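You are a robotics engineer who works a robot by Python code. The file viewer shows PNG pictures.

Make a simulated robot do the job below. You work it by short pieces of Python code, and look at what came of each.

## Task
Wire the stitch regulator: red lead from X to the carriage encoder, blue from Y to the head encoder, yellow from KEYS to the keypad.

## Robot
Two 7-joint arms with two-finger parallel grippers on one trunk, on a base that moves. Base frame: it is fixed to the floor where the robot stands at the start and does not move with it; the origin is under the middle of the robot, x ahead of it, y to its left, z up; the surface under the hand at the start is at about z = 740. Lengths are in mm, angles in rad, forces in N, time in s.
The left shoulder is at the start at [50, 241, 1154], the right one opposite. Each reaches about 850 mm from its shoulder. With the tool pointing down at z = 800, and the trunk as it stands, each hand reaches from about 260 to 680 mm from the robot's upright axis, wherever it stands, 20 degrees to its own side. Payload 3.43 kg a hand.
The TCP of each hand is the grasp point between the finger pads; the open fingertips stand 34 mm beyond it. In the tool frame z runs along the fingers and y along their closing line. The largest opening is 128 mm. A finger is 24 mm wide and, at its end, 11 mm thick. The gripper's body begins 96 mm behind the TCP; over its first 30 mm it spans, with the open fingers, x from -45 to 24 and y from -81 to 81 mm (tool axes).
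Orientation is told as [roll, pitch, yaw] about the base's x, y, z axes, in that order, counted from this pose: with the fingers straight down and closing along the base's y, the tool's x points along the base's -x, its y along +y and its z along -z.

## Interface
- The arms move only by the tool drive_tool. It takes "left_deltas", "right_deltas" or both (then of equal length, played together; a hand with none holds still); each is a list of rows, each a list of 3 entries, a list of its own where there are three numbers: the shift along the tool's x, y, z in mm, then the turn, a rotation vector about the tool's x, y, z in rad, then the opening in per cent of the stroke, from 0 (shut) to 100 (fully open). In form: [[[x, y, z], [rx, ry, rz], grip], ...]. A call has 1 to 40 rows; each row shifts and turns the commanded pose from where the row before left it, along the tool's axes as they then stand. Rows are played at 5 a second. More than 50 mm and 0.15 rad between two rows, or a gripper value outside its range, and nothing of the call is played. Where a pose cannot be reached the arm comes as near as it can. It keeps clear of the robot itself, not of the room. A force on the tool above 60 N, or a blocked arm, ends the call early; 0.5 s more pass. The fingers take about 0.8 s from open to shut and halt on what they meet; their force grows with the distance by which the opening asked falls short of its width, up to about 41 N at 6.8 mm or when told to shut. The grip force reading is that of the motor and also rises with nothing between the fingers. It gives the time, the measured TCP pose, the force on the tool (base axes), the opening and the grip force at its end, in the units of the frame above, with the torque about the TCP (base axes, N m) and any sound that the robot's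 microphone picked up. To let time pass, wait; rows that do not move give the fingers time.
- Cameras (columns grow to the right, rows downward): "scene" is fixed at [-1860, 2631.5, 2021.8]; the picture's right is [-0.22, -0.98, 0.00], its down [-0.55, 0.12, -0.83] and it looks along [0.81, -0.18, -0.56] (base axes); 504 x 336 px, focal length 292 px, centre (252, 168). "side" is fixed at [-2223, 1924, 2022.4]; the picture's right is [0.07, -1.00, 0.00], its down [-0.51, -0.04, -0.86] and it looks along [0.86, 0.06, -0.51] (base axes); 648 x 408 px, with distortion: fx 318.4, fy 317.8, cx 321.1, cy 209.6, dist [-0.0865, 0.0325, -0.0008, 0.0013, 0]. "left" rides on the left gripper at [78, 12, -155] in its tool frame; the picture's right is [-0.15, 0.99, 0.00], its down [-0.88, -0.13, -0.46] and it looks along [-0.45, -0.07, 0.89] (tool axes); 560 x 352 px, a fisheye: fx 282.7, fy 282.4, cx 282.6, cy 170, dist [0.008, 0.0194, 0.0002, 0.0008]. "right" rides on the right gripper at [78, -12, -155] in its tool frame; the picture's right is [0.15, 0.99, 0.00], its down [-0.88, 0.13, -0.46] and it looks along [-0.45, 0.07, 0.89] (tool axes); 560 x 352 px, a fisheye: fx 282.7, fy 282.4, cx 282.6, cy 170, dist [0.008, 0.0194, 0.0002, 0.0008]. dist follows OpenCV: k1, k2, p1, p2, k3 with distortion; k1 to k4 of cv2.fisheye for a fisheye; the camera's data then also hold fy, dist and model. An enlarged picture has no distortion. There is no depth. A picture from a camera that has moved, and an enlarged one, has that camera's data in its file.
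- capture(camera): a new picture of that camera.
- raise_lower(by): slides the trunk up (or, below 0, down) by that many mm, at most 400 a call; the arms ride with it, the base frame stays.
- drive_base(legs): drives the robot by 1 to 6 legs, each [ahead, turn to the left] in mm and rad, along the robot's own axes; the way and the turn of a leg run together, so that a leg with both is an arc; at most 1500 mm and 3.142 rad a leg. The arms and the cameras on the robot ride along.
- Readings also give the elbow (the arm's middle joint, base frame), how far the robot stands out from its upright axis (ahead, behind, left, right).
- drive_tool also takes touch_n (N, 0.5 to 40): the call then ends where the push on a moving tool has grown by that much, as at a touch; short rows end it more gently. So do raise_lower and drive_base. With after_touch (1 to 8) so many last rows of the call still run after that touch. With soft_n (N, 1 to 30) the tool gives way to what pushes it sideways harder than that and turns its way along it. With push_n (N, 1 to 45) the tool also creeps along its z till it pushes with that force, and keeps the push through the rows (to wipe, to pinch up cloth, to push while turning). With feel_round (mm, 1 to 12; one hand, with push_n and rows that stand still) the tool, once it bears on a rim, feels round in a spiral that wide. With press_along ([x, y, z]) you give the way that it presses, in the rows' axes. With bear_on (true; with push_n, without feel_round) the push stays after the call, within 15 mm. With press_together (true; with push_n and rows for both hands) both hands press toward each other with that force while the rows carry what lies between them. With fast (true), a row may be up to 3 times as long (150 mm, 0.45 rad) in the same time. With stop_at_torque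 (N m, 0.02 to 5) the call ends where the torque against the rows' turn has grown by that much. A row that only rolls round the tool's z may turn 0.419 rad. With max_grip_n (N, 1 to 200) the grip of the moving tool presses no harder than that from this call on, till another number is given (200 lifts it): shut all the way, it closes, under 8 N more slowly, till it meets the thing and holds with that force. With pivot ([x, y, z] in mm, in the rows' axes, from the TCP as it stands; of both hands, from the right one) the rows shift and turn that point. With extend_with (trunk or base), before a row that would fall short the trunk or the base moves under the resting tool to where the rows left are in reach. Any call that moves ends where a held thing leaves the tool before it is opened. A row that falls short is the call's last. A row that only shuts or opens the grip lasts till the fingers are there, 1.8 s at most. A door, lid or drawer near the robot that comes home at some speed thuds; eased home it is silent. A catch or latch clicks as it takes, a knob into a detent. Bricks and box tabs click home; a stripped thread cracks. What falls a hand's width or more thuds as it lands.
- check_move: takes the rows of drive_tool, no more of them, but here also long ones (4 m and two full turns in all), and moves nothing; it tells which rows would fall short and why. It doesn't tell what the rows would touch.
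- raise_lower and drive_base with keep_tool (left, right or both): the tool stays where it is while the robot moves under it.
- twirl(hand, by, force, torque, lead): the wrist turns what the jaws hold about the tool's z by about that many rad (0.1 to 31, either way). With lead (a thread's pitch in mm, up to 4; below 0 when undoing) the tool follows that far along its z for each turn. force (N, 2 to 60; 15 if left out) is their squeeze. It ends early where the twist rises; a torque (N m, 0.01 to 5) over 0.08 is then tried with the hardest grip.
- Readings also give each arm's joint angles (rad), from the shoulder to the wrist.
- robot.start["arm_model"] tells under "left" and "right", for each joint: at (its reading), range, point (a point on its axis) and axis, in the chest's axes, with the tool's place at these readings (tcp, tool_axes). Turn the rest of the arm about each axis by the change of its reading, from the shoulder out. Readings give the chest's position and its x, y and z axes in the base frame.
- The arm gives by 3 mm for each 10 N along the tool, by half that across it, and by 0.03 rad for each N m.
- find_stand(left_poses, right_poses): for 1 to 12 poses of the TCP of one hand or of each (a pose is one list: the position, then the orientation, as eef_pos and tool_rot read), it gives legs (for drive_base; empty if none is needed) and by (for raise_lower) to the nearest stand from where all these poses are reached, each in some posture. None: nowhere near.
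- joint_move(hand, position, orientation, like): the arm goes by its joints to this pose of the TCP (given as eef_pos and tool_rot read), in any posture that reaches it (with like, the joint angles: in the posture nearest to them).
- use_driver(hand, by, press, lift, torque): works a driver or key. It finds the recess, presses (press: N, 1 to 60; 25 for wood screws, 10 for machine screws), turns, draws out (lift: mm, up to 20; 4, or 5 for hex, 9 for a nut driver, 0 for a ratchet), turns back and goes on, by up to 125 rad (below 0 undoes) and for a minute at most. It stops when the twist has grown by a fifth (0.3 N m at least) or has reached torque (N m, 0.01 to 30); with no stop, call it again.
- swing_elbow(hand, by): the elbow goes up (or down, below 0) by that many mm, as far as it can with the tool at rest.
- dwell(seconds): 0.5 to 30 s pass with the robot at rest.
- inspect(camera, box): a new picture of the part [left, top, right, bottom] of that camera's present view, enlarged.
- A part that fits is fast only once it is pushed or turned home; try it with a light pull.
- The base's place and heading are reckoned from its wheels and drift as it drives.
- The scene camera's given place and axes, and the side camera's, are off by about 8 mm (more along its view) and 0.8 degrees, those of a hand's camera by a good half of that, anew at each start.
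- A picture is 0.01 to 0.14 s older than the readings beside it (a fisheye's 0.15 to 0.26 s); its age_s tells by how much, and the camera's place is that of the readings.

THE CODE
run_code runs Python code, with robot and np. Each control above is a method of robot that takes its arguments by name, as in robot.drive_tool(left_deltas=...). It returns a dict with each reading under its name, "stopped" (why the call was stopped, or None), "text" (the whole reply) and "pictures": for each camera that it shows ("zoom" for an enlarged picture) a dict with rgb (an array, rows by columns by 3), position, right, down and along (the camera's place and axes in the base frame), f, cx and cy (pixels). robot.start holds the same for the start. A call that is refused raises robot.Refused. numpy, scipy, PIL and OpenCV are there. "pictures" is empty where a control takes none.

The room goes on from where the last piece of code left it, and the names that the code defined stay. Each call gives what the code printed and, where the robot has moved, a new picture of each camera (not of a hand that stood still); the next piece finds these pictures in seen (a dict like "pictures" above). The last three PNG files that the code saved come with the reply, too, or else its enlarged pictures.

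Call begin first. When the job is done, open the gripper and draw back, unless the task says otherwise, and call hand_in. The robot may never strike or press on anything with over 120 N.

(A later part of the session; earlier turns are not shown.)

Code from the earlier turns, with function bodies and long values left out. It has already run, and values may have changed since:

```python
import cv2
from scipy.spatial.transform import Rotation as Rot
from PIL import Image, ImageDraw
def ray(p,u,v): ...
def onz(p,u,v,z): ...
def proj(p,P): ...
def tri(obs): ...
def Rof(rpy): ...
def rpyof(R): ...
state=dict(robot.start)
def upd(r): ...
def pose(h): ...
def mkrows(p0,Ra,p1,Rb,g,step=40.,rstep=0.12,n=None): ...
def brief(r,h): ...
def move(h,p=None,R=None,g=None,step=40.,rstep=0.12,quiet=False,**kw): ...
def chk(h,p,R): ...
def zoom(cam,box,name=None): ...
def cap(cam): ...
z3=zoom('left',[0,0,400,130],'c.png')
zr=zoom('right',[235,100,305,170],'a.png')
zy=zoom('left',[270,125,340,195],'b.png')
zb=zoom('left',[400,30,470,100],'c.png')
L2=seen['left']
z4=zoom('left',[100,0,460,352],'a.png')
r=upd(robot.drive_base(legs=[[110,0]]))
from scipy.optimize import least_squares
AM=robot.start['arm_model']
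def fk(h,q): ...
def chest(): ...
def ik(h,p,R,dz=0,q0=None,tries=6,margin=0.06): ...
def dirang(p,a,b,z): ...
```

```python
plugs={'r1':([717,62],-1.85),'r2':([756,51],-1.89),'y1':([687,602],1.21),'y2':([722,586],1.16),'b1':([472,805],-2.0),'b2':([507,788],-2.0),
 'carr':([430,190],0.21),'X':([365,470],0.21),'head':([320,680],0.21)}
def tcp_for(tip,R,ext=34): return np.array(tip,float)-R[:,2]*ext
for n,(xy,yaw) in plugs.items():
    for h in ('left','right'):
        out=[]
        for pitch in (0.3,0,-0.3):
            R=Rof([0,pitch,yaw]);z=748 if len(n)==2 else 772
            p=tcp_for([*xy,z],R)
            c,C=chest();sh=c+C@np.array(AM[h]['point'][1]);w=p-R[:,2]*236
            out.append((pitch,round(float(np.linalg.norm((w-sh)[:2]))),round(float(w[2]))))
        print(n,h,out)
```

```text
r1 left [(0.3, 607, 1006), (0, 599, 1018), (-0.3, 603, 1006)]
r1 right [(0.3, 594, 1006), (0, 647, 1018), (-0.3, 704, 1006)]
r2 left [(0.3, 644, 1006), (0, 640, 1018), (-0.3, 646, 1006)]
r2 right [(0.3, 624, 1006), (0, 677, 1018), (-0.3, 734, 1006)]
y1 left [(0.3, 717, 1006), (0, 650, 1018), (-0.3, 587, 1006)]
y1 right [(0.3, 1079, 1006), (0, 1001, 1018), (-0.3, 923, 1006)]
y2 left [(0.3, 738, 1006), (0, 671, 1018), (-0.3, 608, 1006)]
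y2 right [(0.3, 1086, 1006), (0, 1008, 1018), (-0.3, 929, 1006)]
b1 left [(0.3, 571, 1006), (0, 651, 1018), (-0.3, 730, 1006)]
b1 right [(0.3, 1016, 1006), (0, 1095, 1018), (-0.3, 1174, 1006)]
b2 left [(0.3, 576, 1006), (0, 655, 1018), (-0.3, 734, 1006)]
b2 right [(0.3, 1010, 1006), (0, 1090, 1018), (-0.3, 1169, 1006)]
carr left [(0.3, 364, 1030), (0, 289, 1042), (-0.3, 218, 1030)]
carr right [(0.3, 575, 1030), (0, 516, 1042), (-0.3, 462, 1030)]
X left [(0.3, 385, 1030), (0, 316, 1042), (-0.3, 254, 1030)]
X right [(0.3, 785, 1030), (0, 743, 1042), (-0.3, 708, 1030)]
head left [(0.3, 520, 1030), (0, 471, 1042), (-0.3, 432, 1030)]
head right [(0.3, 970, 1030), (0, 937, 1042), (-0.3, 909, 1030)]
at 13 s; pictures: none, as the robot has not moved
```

```python
r=move('right',[560,-20,1000],Rof([0,-0.3,0.23]))
Rv=Rof([0,-0.25,0.23])
print(chk('left',[380,400,900],Rv))
r=move('left',[380,400,930],Rv)
r=move('left',[380,400,900],Rv)
L4=cap('left')
def camtool(h,p):
    P,R=pose(h)
    return R.T@(p['position']-P), R.T@np.array([p['right'],p['down'],p['along']]).T
print(camtool('left',L4))
```

```text
right t 14.2 pos [561.9, -20.5, 999.0] rot [0.003, -0.298, 0.229] F [0.6, -0.5, 0.0] w 127.9 gf 0.0 STOP: None
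every row is in reach
left t 16.1 pos [379.2, 402.2, 929.0] rot [-0.004, -0.248, 0.227] F [0.1, 0.7, -0.6] w 128.0 gf 0.1 STOP: None
left t 16.7 pos [378.5, 397.4, 898.8] rot [0.006, -0.254, 0.227] F [0.2, -0.7, 0.1] w 128.0 gf 0.1 STOP: None
(array([  77.43 ,   12.904, -155.473]), array([[-0.146, -0.881, -0.449],
       [ 0.989, -0.13 , -0.067],
       [ 0.   , -0.454,  0.891]]))
at 17 s; pictures: scene, right, left, side
```

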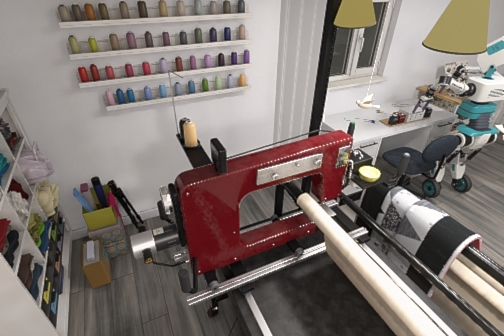

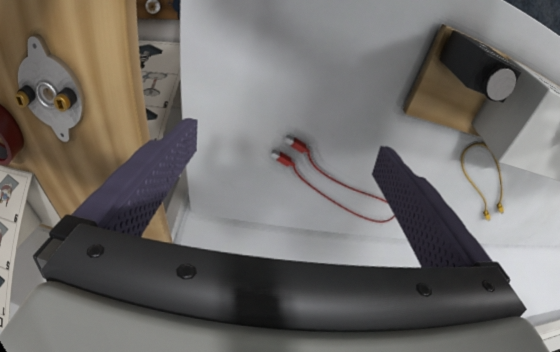

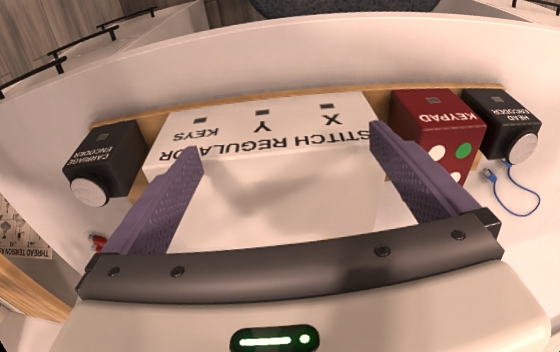

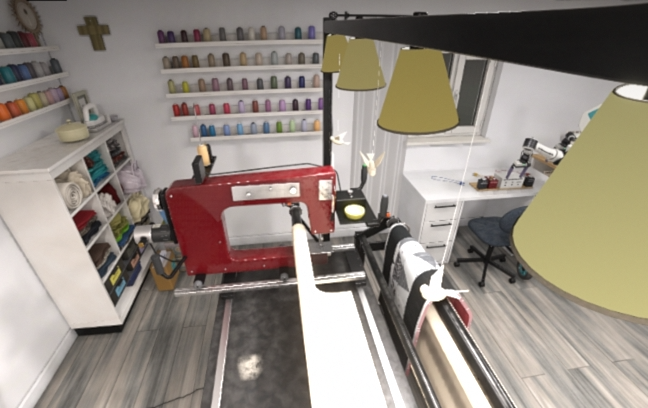

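```python
SK={}
for n,a,b in [('carr',(54,147),(104,137)),('KEYS',(126,131),(200,120)),('Y',(178,122),(262,112)),('X',(238,114),(327,105)),('keypad',(356,103),(433,99)),('head',(436,100),(497,99))]:
    X,e=tri([(L2,*a),(L4,*b)]);SK[n]=X;print(n,X,e)
def zoomat(cam,P,pic,half=23):
    u,v=proj(pic,P)
    if not(half<=u<=560-half and half<=v<=352-half): return None
    return zoom(cam,[round(u)-half,round(v)-half,round(u)+half,round(v)+half])
def fitquad(cnt):
    pts=cnt.reshape(-1,2).astype(float)
    hull=cv2.convexHull(cnt)
    for eps in np.linspace(1,15,30):
        ap=cv2.approxPolyDP(hull,eps,True)
        if len(ap)==4: break
    else: return None
    q=ap.reshape(4,2).astype(float);lines=[]
    for i in range(4):
        a,b=q[i],q[(i+1)%4];d=(b-a);Ln=np.linalg.norm(d);d/=Ln;nn=np.array([-d[1],d[0]])
        t=(pts-a)@d;s=(pts-a)@nn
        m=(t>0.15*Ln)&(t<0.85*Ln)&(abs(s)<4)
        if m.sum()<4: return None
        c=pts[m].mean(0);dd=np.linalg.svd(pts[m]-c)[2][0];n2=np.array([-dd[1],dd[0]])
        if n2@(c-q.mean(0))<0:n2=-n2
        lines.append((n2,n2@c+0.5))
    return np.array([np.linalg.solve([lines[i-1][0],lines[i][0]],[lines[i-1][1],lines[i][1]]) for i in range(4)])
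def sockcorners(P,yaw=0.21,w=13.6,h=11):
    t=np.array([-np.sin(yaw),np.cos(yaw),0]);z=np.array([0,0,1.])
    return np.array([P+a*w/2*t+b*h/2*z for a,b in[(-1,-1),(1,-1),(1,1),(-1,1)]])
def findsock(z,P):
    g=cv2.GaussianBlur(z['rgb'].astype(np.float32),(0,0),0.8)[:,:,1]
    pc=np.array([proj(z,c) for c in sockcorners(P)]);A=cv2.contourArea(pc.astype(np.float32));c0=pc.mean(0)
    best=None
    for th in (120,100,85,70,140,55):
        m=(g<th).astype(np.uint8)
        n,lab,st,ce=cv2.connectedComponentsWithStats(m,connectivity=4)
        for i in range(1,n):
            if not 0.55*A<st[i,4]<1.7*A or np.linalg.norm(ce[i]-c0)>110: continue
            cnt=max(cv2.findContours((lab==i).astype(np.uint8),cv2.RETR_EXTERNAL,cv2.CHAIN_APPROX_NONE)[0],key=len)
            q=fitquad(cnt)
            if q is None or abs(cv2.contourArea(q.astype(np.float32))/st[i,4]-1)>0.08: continue
            pcs=pc-c0+q.mean(0)
            o=[int(np.argmin(np.linalg.norm(q-p,axis=1))) for p in pcs]
            if len(set(o))<4: continue
            q=q[o]
            if np.abs(q-pcs).max()>22: continue
            return q
    return None
OBS=[];VIEWS=[]
def observe(h,names=None,save=None):
    pic=cap(h);ims=[];vi=len(VIEWS);VIEWS.append((h,pic))
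    for n in (names or SK):
        z=zoomat(h,SK[n],pic)
        if z is None: continue
        q=findsock(z,SK[n]);im=Image.fromarray(z['rgb']);d=ImageDraw.Draw(im)
        if q is not None:
            OBS.append((vi,n,{k:v for k,v in z.items() if k!='rgb'},q))
            d.polygon([tuple(p) for p in q],outline=(0,255,0))
        ims.append(im.crop((140,140,420,420)))
    print('view',vi,[o[1] for o in OBS if o[0]==vi])
    if save and ims:
        W=Image.new('RGB',(280*3,280*2))
        for i,im in enumerate(ims): W.paste(im,(280*(i%3),280*(i//3)))
        W.save(save)
observe('left',save='a.png')
```

```text
carr [426.777 215.602 802.455] [0.6, 0.6]
KEYS [406.576 325.93  799.416] [0.06, 0.06]
Y [398.729 385.487 794.418] [0.34, 0.34]
X [387.998 447.335 793.114] [0.96, 0.96]
keypad [370.54  565.111 786.729] [1.7, 1.7]
head [354.949 658.587 785.954] [1.62, 1.62]
view 0 ['carr', 'KEYS', 'Y', 'X', 'keypad', 'head']
at 17 s; pictures: a.png
```

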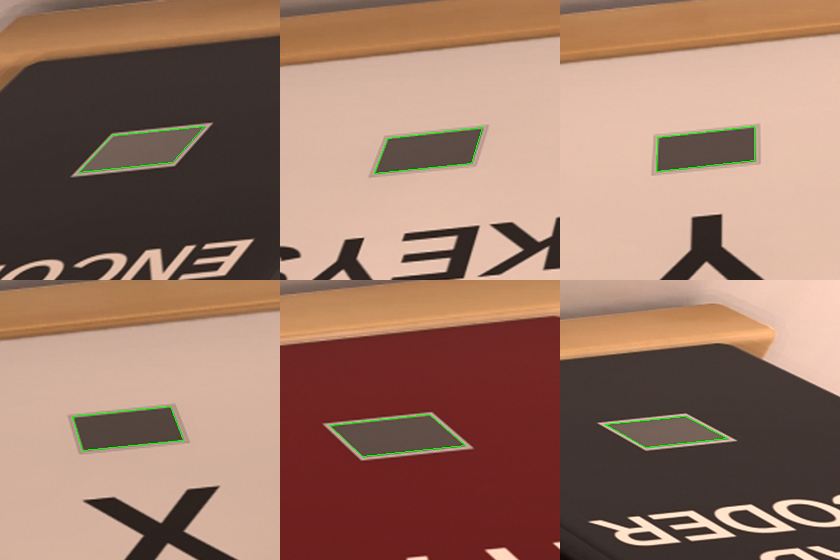

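```python
poses=[([360,470,910],[0,-0.1,0.23]),([370,540,910],[0,-0.35,0.7]),([350,600,900],[0,-0.5,0.2]),([350,560,910],[0,-0.3,-0.4]),([360,430,910],[0,-0.3,-0.35]),([350,380,915],[0.3,-0.15,0.2]),([370,470,915],[-0.3,-0.2,0.2]),([400,430,970],[0,-0.3,0.6])]
for i,(p,e) in enumerate(poses):
    t=chk('left',p,Rof(e))
    if 'every row is in reach' not in t: print(i,t);continue
    r=move('left',p,Rof(e))
    if r['stopped']: break
    robot.dwell(seconds=0.5)
    observe('left')
```

```text
left t 17.5 pos [361.9, 470.9, 908.2] rot [-0.009, -0.097, 0.236] F [0.1, -0.2, 0.4] w 128.0 gf 0.1 STOP: None
view 1 ['carr', 'KEYS', 'Y', 'X', 'head']
left t 19.4 pos [369.5, 540.3, 912.9] rot [0.005, -0.347, 0.698] F [0.1, 0.0, 0.5] w 128.0 gf 0.1 STOP: None
view 2 ['KEYS', 'Y', 'X', 'keypad', 'head']
left t 21.3 pos [348.8, 601.1, 901.3] rot [0.006, -0.505, 0.19] F [0.0, -1.3, 0.8] w 128.0 gf 0.1 STOP: None
view 3 ['KEYS', 'Y', 'X', 'keypad', 'head']
left t 23.4 pos [351.9, 560.2, 910.0] rot [-0.002, -0.296, -0.393] F [0.1, -0.9, 0.3] w 128.0 gf 0.0 STOP: None
view 4 ['X', 'keypad', 'head']
left t 25.2 pos [357.2, 431.2, 908.8] rot [0.004, -0.304, -0.348] F [-0.4, 0.4, 0.4] w 128.0 gf 0.0 STOP: None
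view 5 ['KEYS', 'Y', 'X', 'keypad']
5 left hand would fall short: row 2, 3, 4, 5, 6 (row 2: joint 4 at its end (1 is at the shoulder); short by 3.0 mm and 0.035 rad; the last pose is in reach with the trunk moved by -150.0 mm; with extend_with the robot looks for a place from which the rows are in reach)
left t 27.0 pos [372.9, 468.2, 915.3] rot [-0.301, -0.199, 0.199] F [-0.9, 0.6, 0.1] w 128.0 gf 0.0 STOP: None
view 6 ['carr', 'KEYS', 'Y', 'X', 'keypad', 'head']
left t 28.9 pos [401.3, 429.8, 970.6] rot [0.006, -0.3, 0.596] F [-0.6, 0.1, -1.0] w 128.0 gf 0.0 STOP: None
view 7 ['carr', 'KEYS', 'Y', 'X', 'keypad', 'head']
at 29 s; pictures: scene, left, side, 116_zoom.png, 117_zoom.png, 118_zoom.png
```

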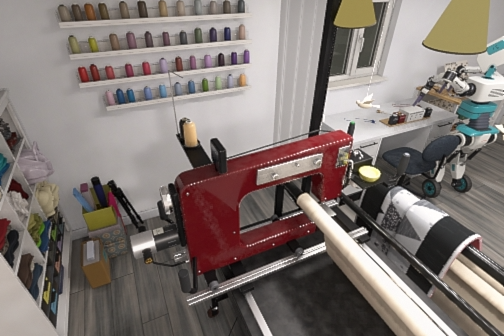

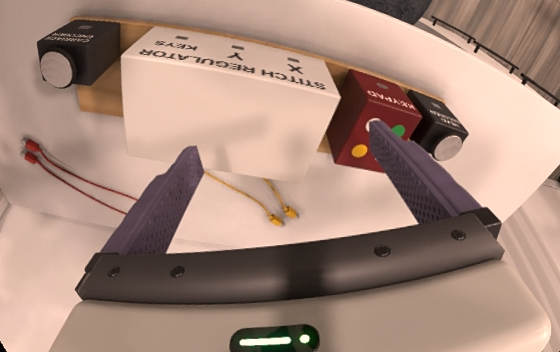

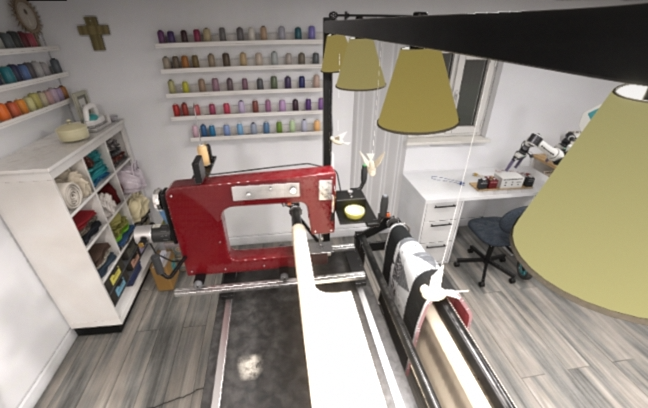

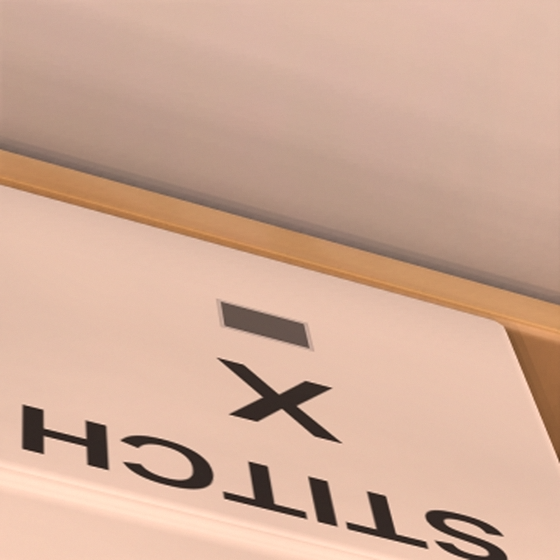

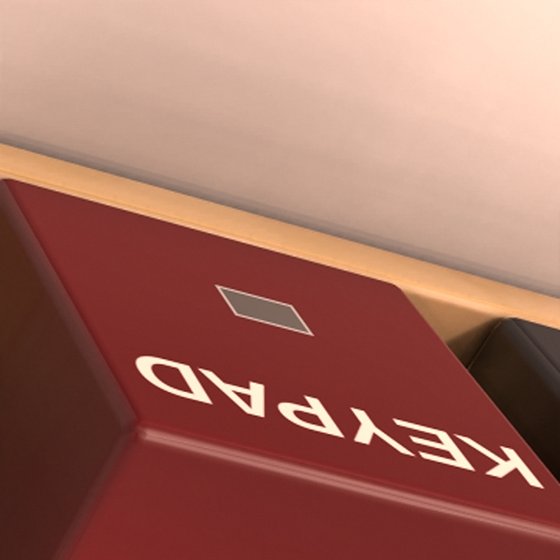

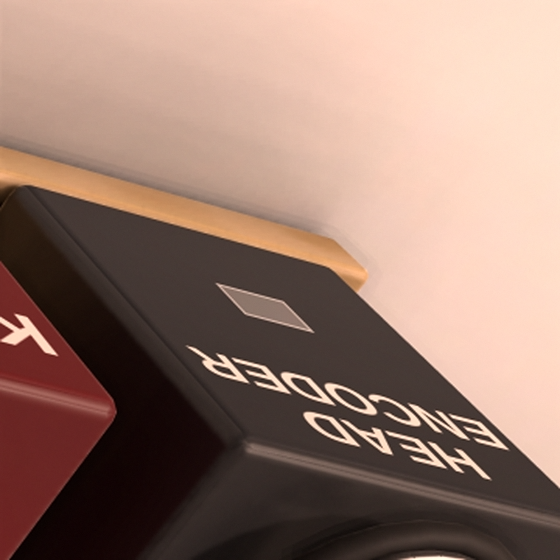

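```python
def camR(p): return np.array([p['right'],p['down'],p['along']]).T
CAL={'left':np.zeros(6),'right':np.zeros(6)}
def corr(p,x,y=None):
    R=camR(p);P=np.array(p['position'])+R@x[:3];R2=R@Rot.from_rotvec(x[3:]).as_matrix()
    if y is not None:
        P=P+y[:3];R2=Rot.from_rotvec(y[3:]).as_matrix()@R2
    q=dict(p);q['position']=P;q['right'],q['down'],q['along']=R2.T
    return q
def projn(p,P):
    c=(np.atleast_2d(P)-p['position'])@camR(p)
    return np.c_[p['cx']+p['f']*c[:,0]/c[:,2],p['cy']+p['f']*c[:,1]/c[:,2]]
names=list(SK)
def ba(sp=0.7,sr=0.002):
    nv=len(VIEWS)
    x0=np.r_[CAL['left'],CAL['right'],np.concatenate([SK[n] for n in names]),0.2,13.6,11,np.zeros(6*nv)]
    def f(x):
        res=[]
        for vi,n,z,q in OBS:
            h=VIEWS[vi][0];c=x[0:6] if h=='left' else x[6:12]
            k=names.index(n);P=x[12+3*k:15+3*k]
            p=corr(z,c,x[33+6*vi:39+6*vi])
            res.append((projn(p,sockcorners(P,*x[30:33]))-q).ravel()/1.0)
        res.append(x[33:]/np.tile([sp]*3+[sr]*3,nv))
        res.append(x[:12]/np.tile([3]*3+[0.006]*3,2))
        return np.concatenate(res)
    o=least_squares(f,x0,x_scale='jac',loss='soft_l1',f_scale=2)
    x=o.x;cov=np.linalg.inv(o.jac.T@o.jac);sd=np.sqrt(np.diag(cov))
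    print('rms px',np.sqrt(np.mean(o.fun[:8*len(OBS)]**2)),'max',np.abs(o.fun[:8*len(OBS)]).max())
    print('L',x[:3],x[3:6]*1000,'sd',sd[:3],sd[3:6]*1000);print('R',x[6:9],x[9:12]*1000,'sd',sd[6:9],sd[9:12]*1000)
    for k,n in enumerate(names): print(n,x[12+3*k:15+3*k],sd[12+3*k:15+3*k])
    print('yaw,w,h',x[30:33]);print(x[33:].reshape(-1,6)*[1,1,1,1000,1000,1000])
    return x
x=ba()
```

```text
rms px 0.6482374226558241 max 4.091233150048765
L [-2.061  2.031 -2.342] [0.879 5.721 2.403] sd [0.937 1.422 1.406] [1.858 2.694 2.792]
R [-0.  0. -0.] [ 0. -0. -0.] sd [3. 3. 3.] [6. 6. 6.]
carr [439.768 198.712 789.761] [1.476 1.649 2.25 ]
KEYS [417.018 321.443 790.333] [1.089 1.121 2.051]
Y [405.319 385.131 790.472] [0.946 0.96  1.997]
X [393.585 448.816 790.613] [0.848 0.863 1.965]
keypad [372.015 566.464 790.656] [0.828 0.841 1.968]
head [354.949 659.752 790.673] [0.968 1.005 2.028]
yaw,w,h [ 0.18  13.018  8.968]
[[-0.035  0.209  3.683 -1.61  -1.767 -0.576]
 [ 0.83  -0.052 -0.543 -0.011 -1.179 -0.611]
 [-0.005  0.028 -0.517 -1.038  0.502  0.668]
 [-0.068  0.184 -0.647 -0.355  0.538  0.096]
 [-0.006 -0.01   0.037  0.86   0.203 -0.487]
 [-0.178 -0.237  0.25  -0.02  -0.473  0.886]
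 [-0.07   0.06   0.529  1.347 -0.18  -0.187]
 [-0.366 -0.181 -0.544  0.362  1.457  0.488]]
at 29 s; pictures: none, as the robot has not moved
```

```python
OBS=[o for o in OBS if o[0]!=0]
for k,n in enumerate(names): SK[n]=x[12+3*k:15+3*k].copy()
def sockcorners(P,yaw=0.18,w=13.0,h=9.0):
    t=np.array([-np.sin(yaw),np.cos(yaw),0]);z=np.array([0,0,1.])
    return np.array([P+a*w/2*t+b*h/2*z for a,b in[(-1,-1),(1,-1),(1,1),(-1,1)]])
def settle(t=0.6): return upd(robot.dwell(seconds=t))
r=move('left',[420,620,980],Rof([0,-0.3,0.23]))
poses=[([450,150,950],[0,-0.3,0.23]),([430,200,915],[0,-0.3,0.2]),([420,260,915],[0,-0.45,0.6]),([420,260,915],[0,-0.15,0.1]),([410,240,915],[0.3,-0.3,0.2]),([420,200,910],[0,-0.3,-0.35]),([400,160,880],[0,-0.35,0.5]),([420,220,915],[-0.25,-0.25,0.3])]
for i,(p,e) in enumerate(poses):
    t=chk('right',p,Rof(e))
    if 'every row is in reach' not in t: print(i,t);continue
    r=move('right',p,Rof(e))
    if r['stopped']: break
    settle()
    observe('right',save='a.png')
x=ba()
```

```text
left t 30.8 pos [418.6, 620.0, 978.1] rot [-0.015, -0.299, 0.234] F [-0.3, -0.2, -0.5] w 128.0 gf 0.1 STOP: None
right t 32.4 pos [451.5, 150.5, 950.6] rot [-0.002, -0.302, 0.232] F [0.3, 0.6, 0.6] w 127.9 gf 0.1 STOP: None
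view 8 ['carr', 'KEYS', 'Y', 'X']
1 right hand would fall short: row 2 (row 2: the arm would meet the robot's body; short by 27.0 mm and 0.017 rad; no clear posture reaches the last pose from here; it does with the tool turned by [0.14, 0.209, 0.052] rad about the base axes; with extend_with the robot looks for a place from which the rows are in reach)
2 right hand would fall short: row 2, 3, 4 (row 2: the arm would meet the robot's body; short by 12.0 mm and 0.035 rad; no clear posture reaches the last pose from here; it does with the tool turned by [0.192, 0.14, 0.105] rad about the base axes; with extend_with the robot looks for a place from which the rows are in reach)
3 right hand would fall short: row 1, 2, 3 (row 1: the arm would meet the robot's body; short by 7.0 mm and 0.017 rad; no clear posture reaches the last pose from here; it does with the tool turned by [0.524, 0.052, 0.07] rad about the base axes; with extend_with the robot looks for a place from which the rows are in reach)
right t 34.0 pos [407.3, 241.5, 912.0] rot [0.294, -0.296, 0.2] F [0.1, -0.3, 0.1] w 127.9 gf 0.2 STOP: None
view 9 ['carr', 'KEYS', 'Y', 'X', 'keypad', 'head']
5 right hand would fall short: row 1, 2, 3, 4, 5, 6 (row 1: the arm would meet the robot's body; short by 5.0 mm and 0.087 rad; no clear posture reaches the last pose from here; it does with the tool turned by [0.227, 0.105, 0.052] rad about the base axes; with extend_with the robot looks for a place from which the rows are in reach)
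right t 35.6 pos [401.5, 158.5, 879.1] rot [-0.001, -0.358, 0.499] F [-0.3, 0.0, 0.1] w 127.9 gf 0.0 STOP: None
view 10 ['carr', 'X', 'keypad']
7 right hand would fall short: row 1, 2, 3, 4 (row 1: the arm would meet the robot's body; short by 4.0 mm and 0.017 rad; no clear posture reaches the last pose from here; it does with the tool turned by [0.489, 0.157, 0.122] rad about the base axes; with extend_with the robot looks for a place from which the rows are in reach)
rms px 1.9312959505437328 max 21.590611593034907
L [-2.303  2.695 -3.034] [0.816 6.585 2.052] sd [0.888 1.225 1.251] [1.86  2.279 2.284]
R [-2.613  1.72  10.343] [-0.069 -0.348 -2.988] sd [1.374 1.599 1.59 ] [3.271 2.663 2.539]
carr [439.758 199.079 791.442] [1.154 1.269 1.737]
KEYS [417.138 321.457 791.669] [0.924 0.966 1.675]
Y [405.418 385.098 791.741] [0.843 0.865 1.663]
X [393.629 448.775 791.904] [0.793 0.808 1.664]
keypad [371.905 566.353 792.091] [0.809 0.836 1.694]
head [354.753 659.507 792.166] [0.917 1.004 1.758]
yaw,w,h [ 0.181 13.009  8.95 ]
[[ 0.     0.     0.    -0.     0.    -0.   ]
 [ 0.62   0.048 -0.229 -0.574 -1.305 -0.586]
 [-0.109  0.134 -0.201 -1.283  0.3    0.624]
 [ 0.049  0.292 -0.467 -0.543  0.084 -0.255]
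 [ 0.021 -0.071  0.169  0.696  0.023 -0.49 ]
 [-0.155 -0.199  0.493 -0.1   -0.819  0.825]
 [-0.113 -0.012  0.779  0.646 -0.418 -0.344]
 [-0.372 -0.231 -0.322  0.558  1.332  0.631]
 [-0.315 -0.909  0.028 -0.901  0.769 -1.371]
 [ 0.308  0.007 -0.006  0.374 -0.288  0.06 ]
 [ 0.103  0.969 -0.154  0.375 -0.507  1.428]]
at 36 s; pictures: scene, right, left, side, a.png
```

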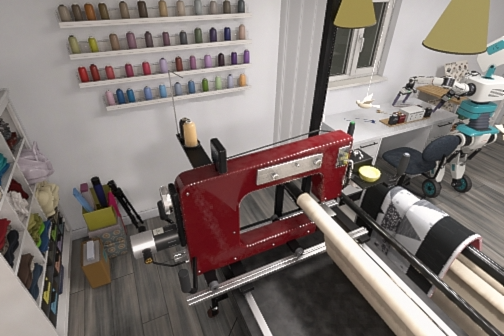

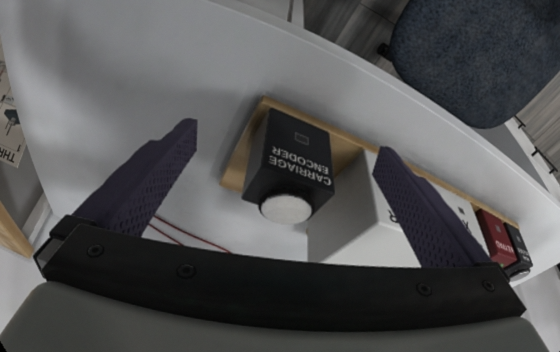

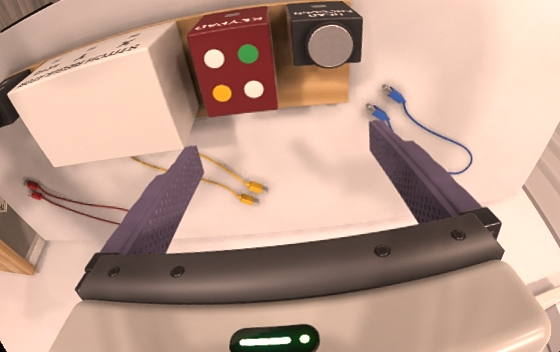

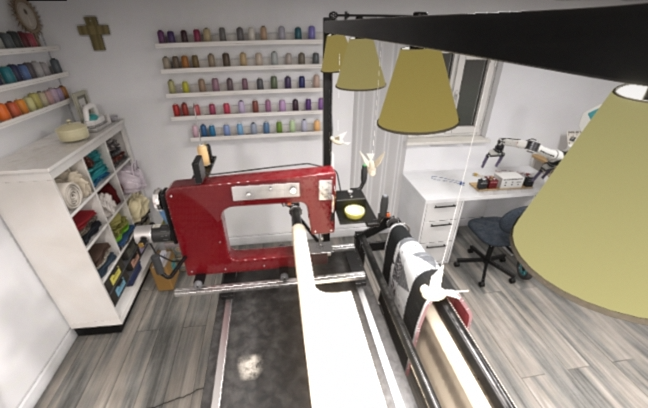

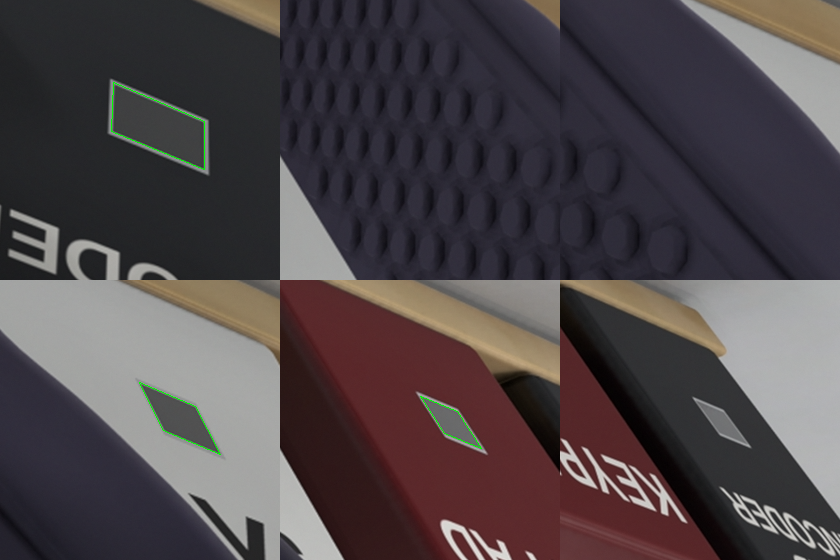

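```python
def resid(x):
    out=[]
    for j,(vi,n,z,q) in enumerate(OBS):
        h=VIEWS[vi][0];c=x[0:6] if h=='left' else x[6:12];k=names.index(n)
        e=projn(corr(z,c,x[33+6*vi:39+6*vi]),sockcorners(x[12+3*k:15+3*k],*x[30:33]))-q
        out.append((j,vi,n,round(float(np.abs(e).max()),1)))
    return out
rs=resid(x);print([r_ for r_ in rs if r_[3]>2])
OBS=[OBS[j] for j,vi,n,e in rs if e<5]
x=ba()
CAL['left']=x[:6].copy();CAL['right']=x[6:12].copy()
for k,n in enumerate(names): SK[n]=x[12+3*k:15+3*k].copy()
YAW=x[30];NV=np.array([np.cos(YAW),np.sin(YAW),0]);TV=np.array([-np.sin(YAW),np.cos(YAW),0]);ZV=np.array([0,0,1.])
for h,n in [('right','carr'),('left','carr'),('left','KEYS'),('left','Y'),('left','X'),('left','keypad'),('left','head')]:
    for pitch in (-0.15,-0.3):
        R=Rof([0,pitch,YAW]);p=SK[n]-NV*45-R[:,2]*29
        p0,Ra=pose(h)
        t=robot.check_move(**{h+'_deltas':mkrows(p0,Ra,p,R,100,n=1)})['text']
        print(h,n,pitch,p,t)
zf1=zoom('right',[165,105,225,165],'a.png');zf2=zoom('right',[355,125,415,185],'b.png')
```

```text
[(0, 1, 'carr', 3.8), (4, 1, 'head', 4.1), (28, 7, 'carr', 2.2), (32, 7, 'keypad', 3.8), (33, 7, 'head', 2.6), (36, 8, 'Y', 3.1), (37, 8, 'X', 7.7), (42, 9, 'keypad', 21.6), (43, 9, 'head', 16.1)]
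rms px 0.7209891423019862 max 4.1561001229549674
L [-2.248  2.626 -2.923] [1.127 5.907 1.224] sd [0.891 1.245 1.27 ] [1.868 2.291 2.301]
R [-2.304  1.889 10.061] [ 0.319 -1.731 -3.775] sd [1.422 1.626 1.609] [3.354 2.801 2.573]
carr [439.729 198.903 791.571] [1.158 1.28  1.75 ]
KEYS [417.094 321.271 791.733] [0.929 0.972 1.683]
Y [405.386 384.883 791.723] [0.845 0.868 1.673]
X [393.645 448.53  791.718] [0.795 0.81  1.679]
keypad [371.989 566.177 791.597] [0.81  0.838 1.71 ]
head [354.858 659.507 791.45 ] [0.922 1.008 1.774]
yaw,w,h [ 0.182 13.03   8.988]
[[ 0.     0.     0.    -0.     0.    -0.   ]
 [ 0.69   0.005 -0.261 -0.523 -1.31  -0.868]
 [-0.121  0.077 -0.281 -1.314  0.508  0.606]
 [-0.079  0.278 -0.467 -0.716  0.278  0.165]
 [-0.     0.005  0.271  0.523 -0.081 -0.467]
 [-0.076 -0.244  0.518 -0.405 -0.999  0.898]
 [-0.066 -0.043  0.786  0.743 -0.418 -0.309]
 [-0.369 -0.144 -0.377  0.485  1.425  0.368]
 [-0.256 -1.058  0.063 -0.504  0.839 -1.121]
 [ 0.277  0.121 -0.085  0.21  -0.384 -0.199]
 [ 0.06   0.957 -0.075 -0.021 -0.545  1.366]]
right carr -0.15 [391.21  189.978 820.245] right hand would fall short: row 1 (row 1: the arm would meet the robot's body; short by 34.0 mm and 0.192 rad; no clear posture reaches the last pose from here; it does with the tool turned by [0.14, 0.209, 0.035] rad about the base axes; with extend_with the robot looks for a place from which the rows are in reach)
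right carr -0.3 [387.043 189.211 819.275] right hand would fall short: row 1 (row 1: the arm would meet the robot's body; short by 41.0 mm and 0.192 rad; no clear posture reaches the last pose from here; it does with the tool turned by [0.14, 0.209, 0.052] rad about the base axes; with extend_with the robot looks for a place from which the rows are in reach)
left carr -0.15 [391.21  189.978 820.245] left hand would fall short: row 1 (row 1: joint 4 at its end (1 is at the shoulder); short by 115.0 mm and 0.035 rad; the last pose is in reach with the trunk moved by -250.0 mm; with extend_with the robot looks for a place from which the rows are in reach)
left carr -0.3 [387.043 189.211 819.275] left hand would fall short: row 1 (row 1: joint 4 at its end (1 is at the shoulder); short by 201.0 mm and 0.017 rad; the last pose is in reach with the trunk moved by -300.0 mm; with extend_with the robot looks for a place from which the rows are in reach)
left KEYS -0.15 [368.575 312.345 820.408] left hand would fall short: row 1 (row 1: joint 4 at its end (1 is at the shoulder); short by 13.0 mm and 0.0 rad; the last pose is in reach with the trunk moved by 50.0 mm; with extend_with the robot looks for a place from which the rows are in reach)
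left KEYS -0.3 [364.408 311.579 819.438] left hand would fall short: row 1 (row 1: joint 4 at its end (1 is at the shoulder); short by 95.0 mm and 0.0 rad; the last pose is in reach with the trunk moved by 50.0 mm; with extend_with the robot looks for a place from which the rows are in reach)
left Y -0.15 [356.867 375.958 820.397] every row is in reach
left Y -0.3 [352.7   375.191 819.428] left hand would fall short: row 1 (row 1: joint 4 at its end (1 is at the shoulder); short by 32.0 mm and 0.0 rad; the last pose is in reach with the trunk moved by 50.0 mm; with extend_with the robot looks for a place from which the rows are in reach)
left X -0.15 [345.125 439.604 820.393] every row is in reach
left X -0.3 [340.959 438.838 819.423] every row is in reach
left keypad -0.15 [323.469 557.252 820.271] every row is in reach
left keypad -0.3 [319.303 556.485 819.301] every row is in reach
left head -0.15 [306.338 650.582 820.125] every row is in reach
left head -0.3 [302.172 649.815 819.155] every row is in reach
at 36 s; pictures: scene, side, a.png, b.png
```

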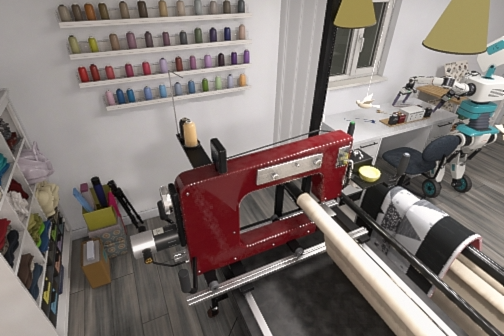

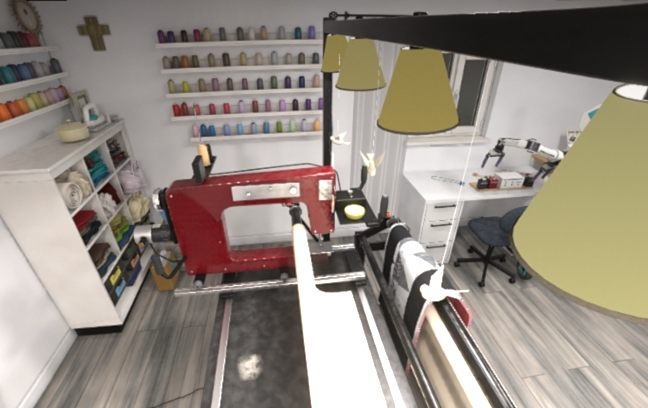

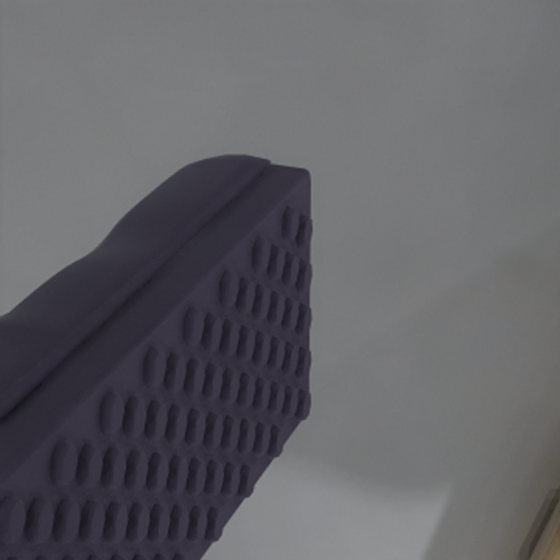

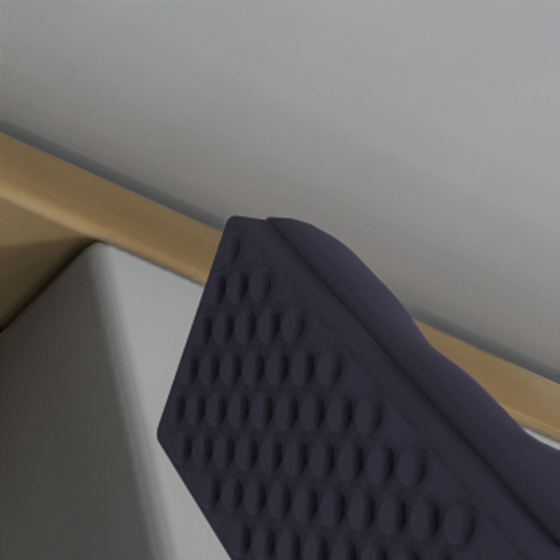

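```python
def C(h,p): return corr(p,CAL[h])
def tool_on_plane(h,p,u,v,axis,val):
    P,R=pose(h);o,d=ray(p,u,v);o=R.T@(o-P);d=R.T@d
    return o+d*(val-o[axis])/d[axis]
settle()
zf1=zoom('right',[165,105,225,165]);zf2=zoom('right',[355,125,415,185])
for nm,f in (('nominal',lambda p:p),('cal',lambda p:C('right',p))):
    print(nm,[tool_on_plane('right',f(z),u,v,2,34).round(1) for z,u,v in [(zf1,310,170),(zf1,310,420),(zf2,230,215),(zf2,157,437)]])
zf3=zoom('left',[165,125,225,185],'a.png');zf4=zoom('left',[355,105,415,165],'b.png')
```

```text
nominal [array([ 13.3, -64.8,  34. ]), array([-12.2, -64.7,  34. ]), array([12.8, 70.7, 34. ]), array([-11.8,  70.8,  34. ])]
cal [array([  9.3, -64.4,  34. ]), array([-15.1, -64.3,  34. ]), array([ 9.4, 65.2, 34. ]), array([-14.2,  65.4,  34. ])]
at 37 s; pictures: scene, side, a.png, b.png
```

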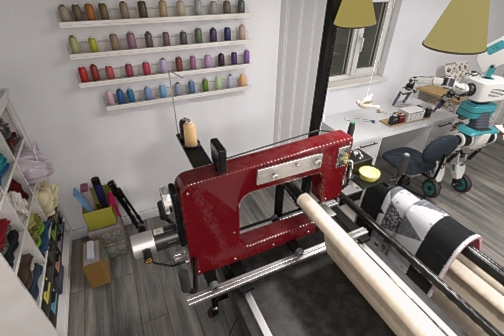

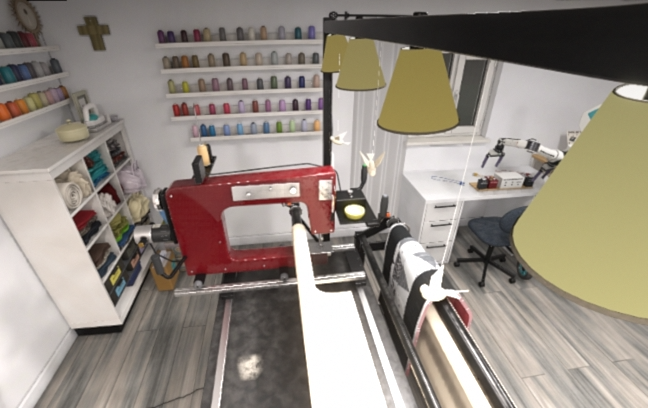

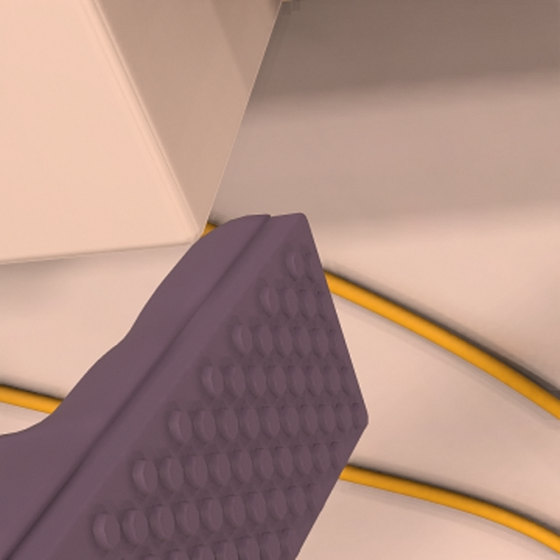

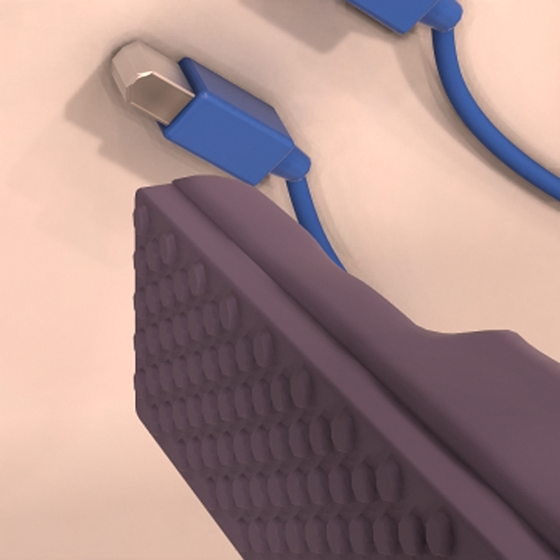

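```python
for nm,f in (('nominal',lambda p:p),('cal',lambda p:C('left',p))):
    print(nm,[tool_on_plane('left',f(z),u,v,2,34).round(1) for z,u,v in [(zf3,304,213),(zf3,369,422),(zf4,136,188),(zf4,136,411)]])
def intool(h,p):
    P,R=pose(h);q={k:v for k,v in p.items() if k!='rgb'}
    q['position']=R.T@(p['position']-P)
    for k in('right','down','along'): q[k]=R.T@p[k]
    return q
for h,z in(('left',zf3),('right',zf1)):
    q=intool(h,z);print(q['position'],camR(q))
TIPS=[('left',intool('left',zf3),(304,213),(1,-1)),('left',intool('left',zf3),(369,422),(-1,-1)),('left',intool('left',zf4),(136,188),(1,1)),('left',intool('left',zf4),(136,411),(-1,1)),
('right',intool('right',zf1),(310,170),(1,-1)),('right',intool('right',zf1),(310,420),(-1,-1)),('right',intool('right',zf2),(230,215),(1,1)),('right',intool('right',zf2),(157,437),(-1,1))]
```

```text
nominal [array([ 10.7, -64. ,  34. ]), array([-12.6, -64. ,  34. ]), array([11. , 64.1, 34. ]), array([-11.9,  64.1,  34. ])]
cal [array([  8.8, -66.5,  34. ]), array([-14.9, -66.4,  34. ]), array([ 9. , 64.2, 34. ]), array([-14.4,  64.2,  34. ])]
[  77.397   10.656 -156.498] [[-0.146 -0.881 -0.45 ]
 [ 0.989 -0.13  -0.066]
 [-0.001 -0.455  0.891]]
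[  77.209  -12.505 -155.043] [[ 0.145 -0.882 -0.448]
 [ 0.989  0.13   0.064]
 [ 0.002 -0.453  0.892]]
at 37 s; pictures: none, as the robot has not moved
```

```python
A=[]
for i in range(8):
    r=move('right',[420+5*i,150,900+10*i],Rof([0,-0.3,0.4]),quiet=True)
    settle(0.5)
    pl=cap('left');pr=cap('right')
    a=intool('left',pl);b=intool('right',pr)
    A.append((a,b))
    print(state['left_eef_pos'],state['left_tool_rot'],pl['position'],pl['along'],a['position'],b['position'])
```

```text
[418.5, 618.6, 978.0] [-0.007, -0.303, 0.233] [ 298.5  602.2 1104.1] [ 0.693  0.09  -0.715] [  77.426   10.656 -156.403] [  78.241  -12.104 -155.869]
[418.6, 618.6, 977.9] [-0.007, -0.303, 0.233] [ 298.5  602.2 1104. ] [ 0.693  0.09  -0.715] [  77.519   10.679 -156.432] [  78.5    -14.699 -156.014]
[418.6, 618.6, 977.9] [-0.007, -0.303, 0.233] [ 298.5  602.2 1104.1] [ 0.693  0.09  -0.715] [  77.489   10.679 -156.527] [  76.352  -12.259 -154.002]
[418.5, 618.6, 977.9] [-0.007, -0.303, 0.233] [ 298.5  602.2 1104.1] [ 0.693  0.09  -0.715] [  77.397   10.656 -156.498] [  78.344  -11.186 -155.694]
[418.6, 618.5, 977.9] [-0.007, -0.303, 0.233] [ 298.5  602.1 1104.1] [ 0.693  0.09  -0.715] [  77.489   10.679 -156.527] [  78.555  -10.653 -155.314]
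[418.6, 618.6, 977.9] [-0.007, -0.303, 0.233] [ 298.5  602.2 1104.1] [ 0.693  0.09  -0.715] [  77.489   10.679 -156.527] [  75.729  -10.314 -154.394]
[418.6, 618.6, 977.9] [-0.007, -0.303, 0.233] [ 298.5  602.2 1104. ] [ 0.693  0.09  -0.715] [  77.519   10.679 -156.432] [  78.566  -12.06  -156.164]
[418.6, 618.5, 977.9] [-0.007, -0.303, 0.233] [ 298.5  602.2 1104.1] [ 0.693  0.09  -0.715] [  77.467   10.776 -156.521] [  77.04   -11.277 -155.604]
at 46 s; pictures: scene, right, side
```

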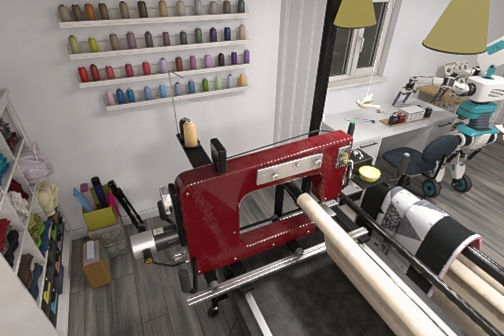

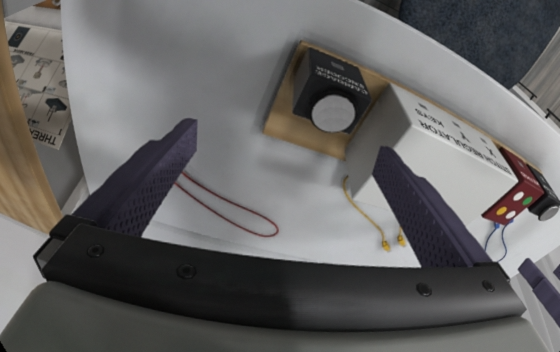

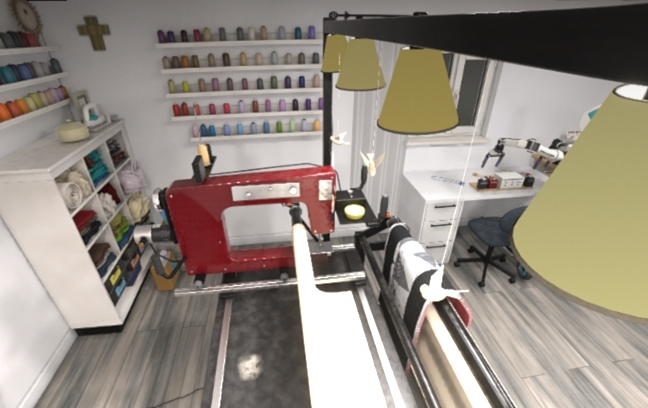

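```python
def mount(h):
    s=1 if h=='left' else -1
    a=0.1468*s;t=np.radians(27)
    e=np.array([np.cos(a),np.sin(a),0]);rt=np.array([-np.sin(a),np.cos(a),0])
    al=-np.sin(t)*e+np.cos(t)*ZV;dn=np.cross(al,rt)
    return 78.5*e+[0,0,-155.3],np.array([rt,dn,al]).T
print(mount('right'),np.mean([camR(b) for a,b in A],0),np.mean([b['position'] for a,b in A],0))
def poseof(h,p):
    pc,Rc=mount(h);R=Rot.from_matrix(camR(p)@Rc.T).as_matrix()
    return np.array(p['position'])-R@pc,R
def pose(h): return poseof(h,cap(h))
def intool(h,p):
    pc,Rc=mount(h);q={k:v for k,v in p.items() if k!='rgb'}
    q['position']=pc;q['right'],q['down'],q['along']=Rc.T
    return q
TIPS=[(h,intool(h,z),uv,s) for h,z,uv,s in TIPS]
def ba(sp=0.3,sr=0.001):
    nv=len(VIEWS)
    x0=np.r_[CAL['left'],CAL['right'],np.concatenate([SK[n] for n in names]),0.2,13.6,11,np.zeros(6*nv),0,12,64,34]
    def f(x):
        res=[]
        for vi,n,z,q in OBS:
            h=VIEWS[vi][0];c=x[0:6] if h=='left' else x[6:12]
            k=names.index(n);P=x[12+3*k:15+3*k]
            p=corr(z,c,x[33+6*vi:39+6*vi])
            res.append((projn(p,sockcorners(P,*x[30:33]))-q).ravel()/1.0)
        for h,z,uv,s in TIPS:
            c=x[0:6] if h=='left' else x[6:12]
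            res.append((projn(corr(z,c),[x[-4]+s[0]*x[-3],s[1]*x[-2],x[-1]])[0]-uv)/2)
        res.append(x[33:-4]/np.tile([sp]*3+[sr]*3,nv))
        res.append(x[:12]/np.tile([4]*3+[0.006]*3,2))
        res.append((x[-4:]-[0,12,64,34])/[1.5,0.5,0.5,0.7])
        return np.concatenate(res)
    o=least_squares(f,x0,x_scale='jac',loss='soft_l1',f_scale=2)
    x=o.x;cov=np.linalg.inv(o.jac.T@o.jac);sd=np.sqrt(np.diag(cov))
    print('rms px',np.sqrt(np.mean(o.fun[:8*len(OBS)]**2)),'max',np.abs(o.fun[:8*len(OBS)]).max(),'tips',o.fun[8*len(OBS):8*len(OBS)+16]*2,x[-4:],sd[-4:])
    print('L',x[:3],x[3:6]*1000,'sd',sd[:3],sd[3:6]*1000);print('R',x[6:9],x[9:12]*1000,'sd',sd[6:9],sd[9:12]*1000)
    for k,n in enumerate(names): print(n,x[12+3*k:15+3*k],sd[12+3*k:15+3*k])
    print('yaw,w,h',x[30:33]);print(x[33:-4].reshape(-1,6)*[1,1,1,1000,1000,1000])
    return x
x=ba()
```

```text
(array([  77.656,  -11.482, -155.3  ]), array([[ 0.146, -0.881, -0.449],
       [ 0.989,  0.13 ,  0.066],
       [ 0.   , -0.454,  0.891]])) [[ 0.146 -0.88  -0.451]
 [ 0.989  0.131  0.066]
 [ 0.001 -0.456  0.89 ]] [  77.666  -11.819 -155.382]
rms px 0.7447681904455788 max 4.052236469913851 tips [ 0.47  -0.822  0.6   -0.023 -0.131 -1.196  0.411  2.74   0.653  1.42  -1.27  -5.329  0.543  0.223 -1.225  0.74 ] [-1.146 11.757 64.444 33.407] [0.628 0.099 0.311 0.722]
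L [-2.523  2.224 -2.477] [1.83  7.831 2.959] sd [0.316 0.66  0.659] [1.247 1.374 0.854]
R [-4.641  0.816 10.441] [ 1.467  0.857 -1.213] sd [0.4   0.737 0.686] [2.252 1.618 1.155]
carr [440.404 197.983 789.012] [0.524 0.369 0.773]
KEYS [417.567 321.015 789.617] [0.426 0.296 0.697]
Y [405.733 384.909 789.904] [0.399 0.262 0.702]
X [393.858 448.773 790.24 ] [0.387 0.229 0.728]
keypad [372.028 566.617 790.67 ] [0.404 0.226 0.798]
head [354.813 659.985 790.896] [0.453 0.349 0.876]
yaw,w,h [ 0.181 13.066  9.02 ]
[[-0.     0.     0.    -0.    -0.     0.   ]
 [ 0.823 -0.047 -0.288 -0.787 -1.53  -0.364]
 [ 0.007 -0.039 -0.26  -0.818  0.245  0.443]
 [-0.104  0.228 -0.333  0.008  0.69  -0.289]
 [-0.05   0.051  0.118  0.47   0.093 -0.386]
 [-0.085 -0.188  0.288 -0.774 -0.357  0.464]
 [-0.019  0.15   0.588  0.443 -0.537 -0.05 ]
 [-0.175 -0.403 -0.165 -0.082  1.062  0.324]
 [-0.026 -0.801  0.009 -0.972  0.166 -0.638]
 [ 0.271  0.168  0.258  0.819 -1.083  0.053]
 [-0.331  0.96  -0.094  0.247  0.544  1.462]]
at 46 s; pictures: none, as the robot has not moved
```

```python
CAL['left']=x[:6].copy();CAL['right']=x[6:12].copy()
for k,n in enumerate(names): SK[n]=x[12+3*k:15+3*k].copy()
r=move('right',[560,60,980],Rof([0,0,0]))
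r=move('left',[450,620,1030],Rof([0,-0.3,0.23]))
r=upd(robot.raise_lower(by=-100));print(r['text'])
print(chk('right',[700,20,860],Rof([0,0.5,-1.85])))
z=zoom('scene',[400,60,504,210],'a.png')
```

```text
right t 47.0 pos [559.6, 61.4, 978.2] rot [0.001, 0.004, -0.001] F [-0.8, 0.5, -0.6] w 127.9 gf 0.0 STOP: None
left t 47.9 pos [447.9, 622.9, 1029.0] rot [-0.003, -0.294, 0.232] F [0.4, -1.1, 0.5] w 128.0 gf 0.0 STOP: None
clock: 49.6
left_eef_pos: [449.7, 621.8, 931.9]
left_tool_rot: [-0.003, -0.296, 0.233]
left_wrist_force: [-0.2, -0.9, -1.1]
left_moment: [0.01, -0.02, 0.03]
left_gripper_width: 128.0
left_grasp_force: 0.0
left_joint angles: [0.606, 2.002, -0.665, 1.632, 1.915, -1.239, 0.03]
left_elbow: [89.3, 527.1, 1159.4]
right_eef_pos: [557.7, 61.3, 880.2]
right_tool_rot: [0.0, 0.0, 0.001]
right_wrist_force: [-0.4, 0.0, -0.3]
right_moment: [0.03, -0.01, 0.02]
right_gripper_width: 127.9
right_grasp_force: 0.0
right_joint angles: [1.693, -0.005, -1.538, 1.262, -1.464, 1.639, -1.868]
right_elbow: [451.4, -220.1, 1092.1]
trunk travel left (down, up): [-226.0, 175.0]
robot x, y, heading: [95.3, 1.8, -0.001]
stands out: [509.0, 280.0, 703.0, 292.0]
chest position: [94.0, 0.0, 1053.3]
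chest axes: [[1.0, -0.0002, 0.0001], [0.0002, 1.0, 0.0001], [-0.0001, -0.0001, 1.0]]
stops so far: 1
every row is in reach
at 50 s; pictures: scene, right, left, side, a.png
```

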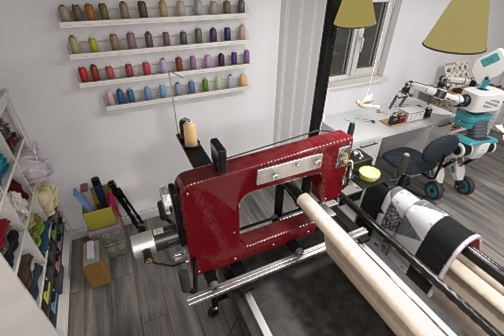

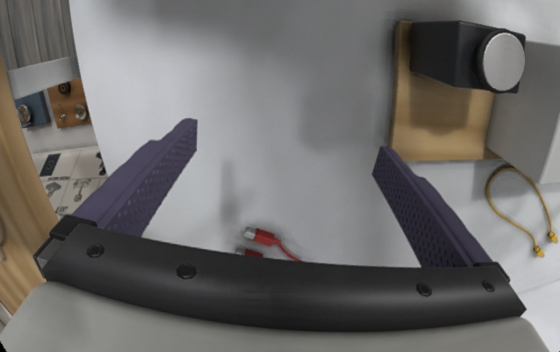

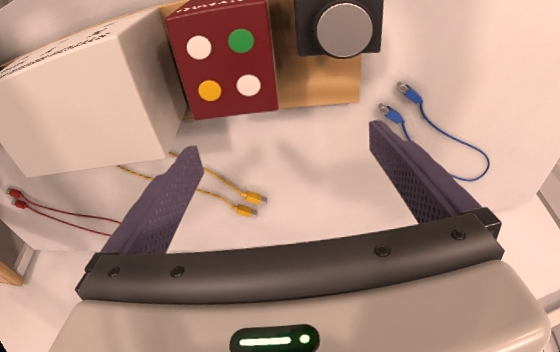

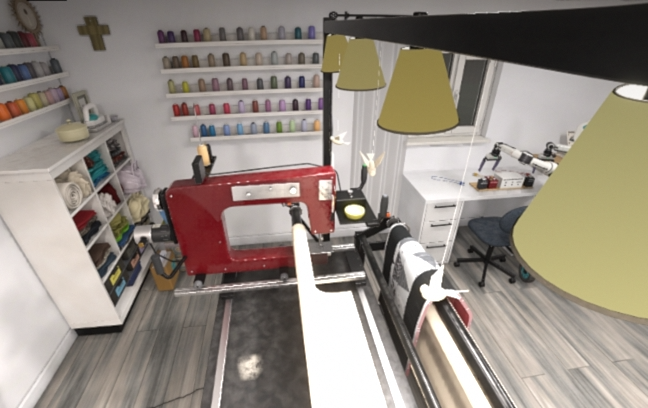

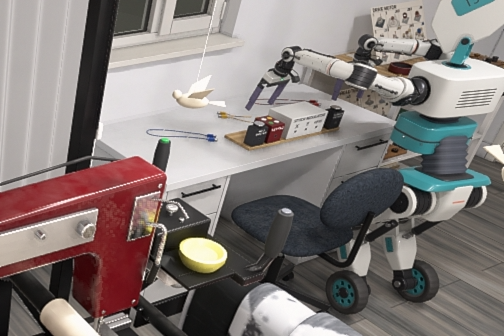

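```python
Rv=Rof([0,0.55,0.0])
print(chk('left',[330,380,930],Rv))
r=move('left',[400,500,950],Rof([0,0.2,0.1]))
r=move('left',[330,380,930],Rv);settle()
z8=zoom('left',[100,40,320,260],'a.png')
```

```text
every row is in reach
left t 51.1 pos [396.8, 499.3, 948.1] rot [0.005, 0.201, 0.094] F [-0.4, -0.2, 0.2] w 128.0 gf 0.1 STOP: None
left t 52.3 pos [331.2, 383.2, 929.4] rot [-0.003, 0.555, 0.0] F [0.1, 0.1, -0.3] w 128.0 gf 0.1 STOP: None
at 53 s; pictures: scene, left, side, a.png
```

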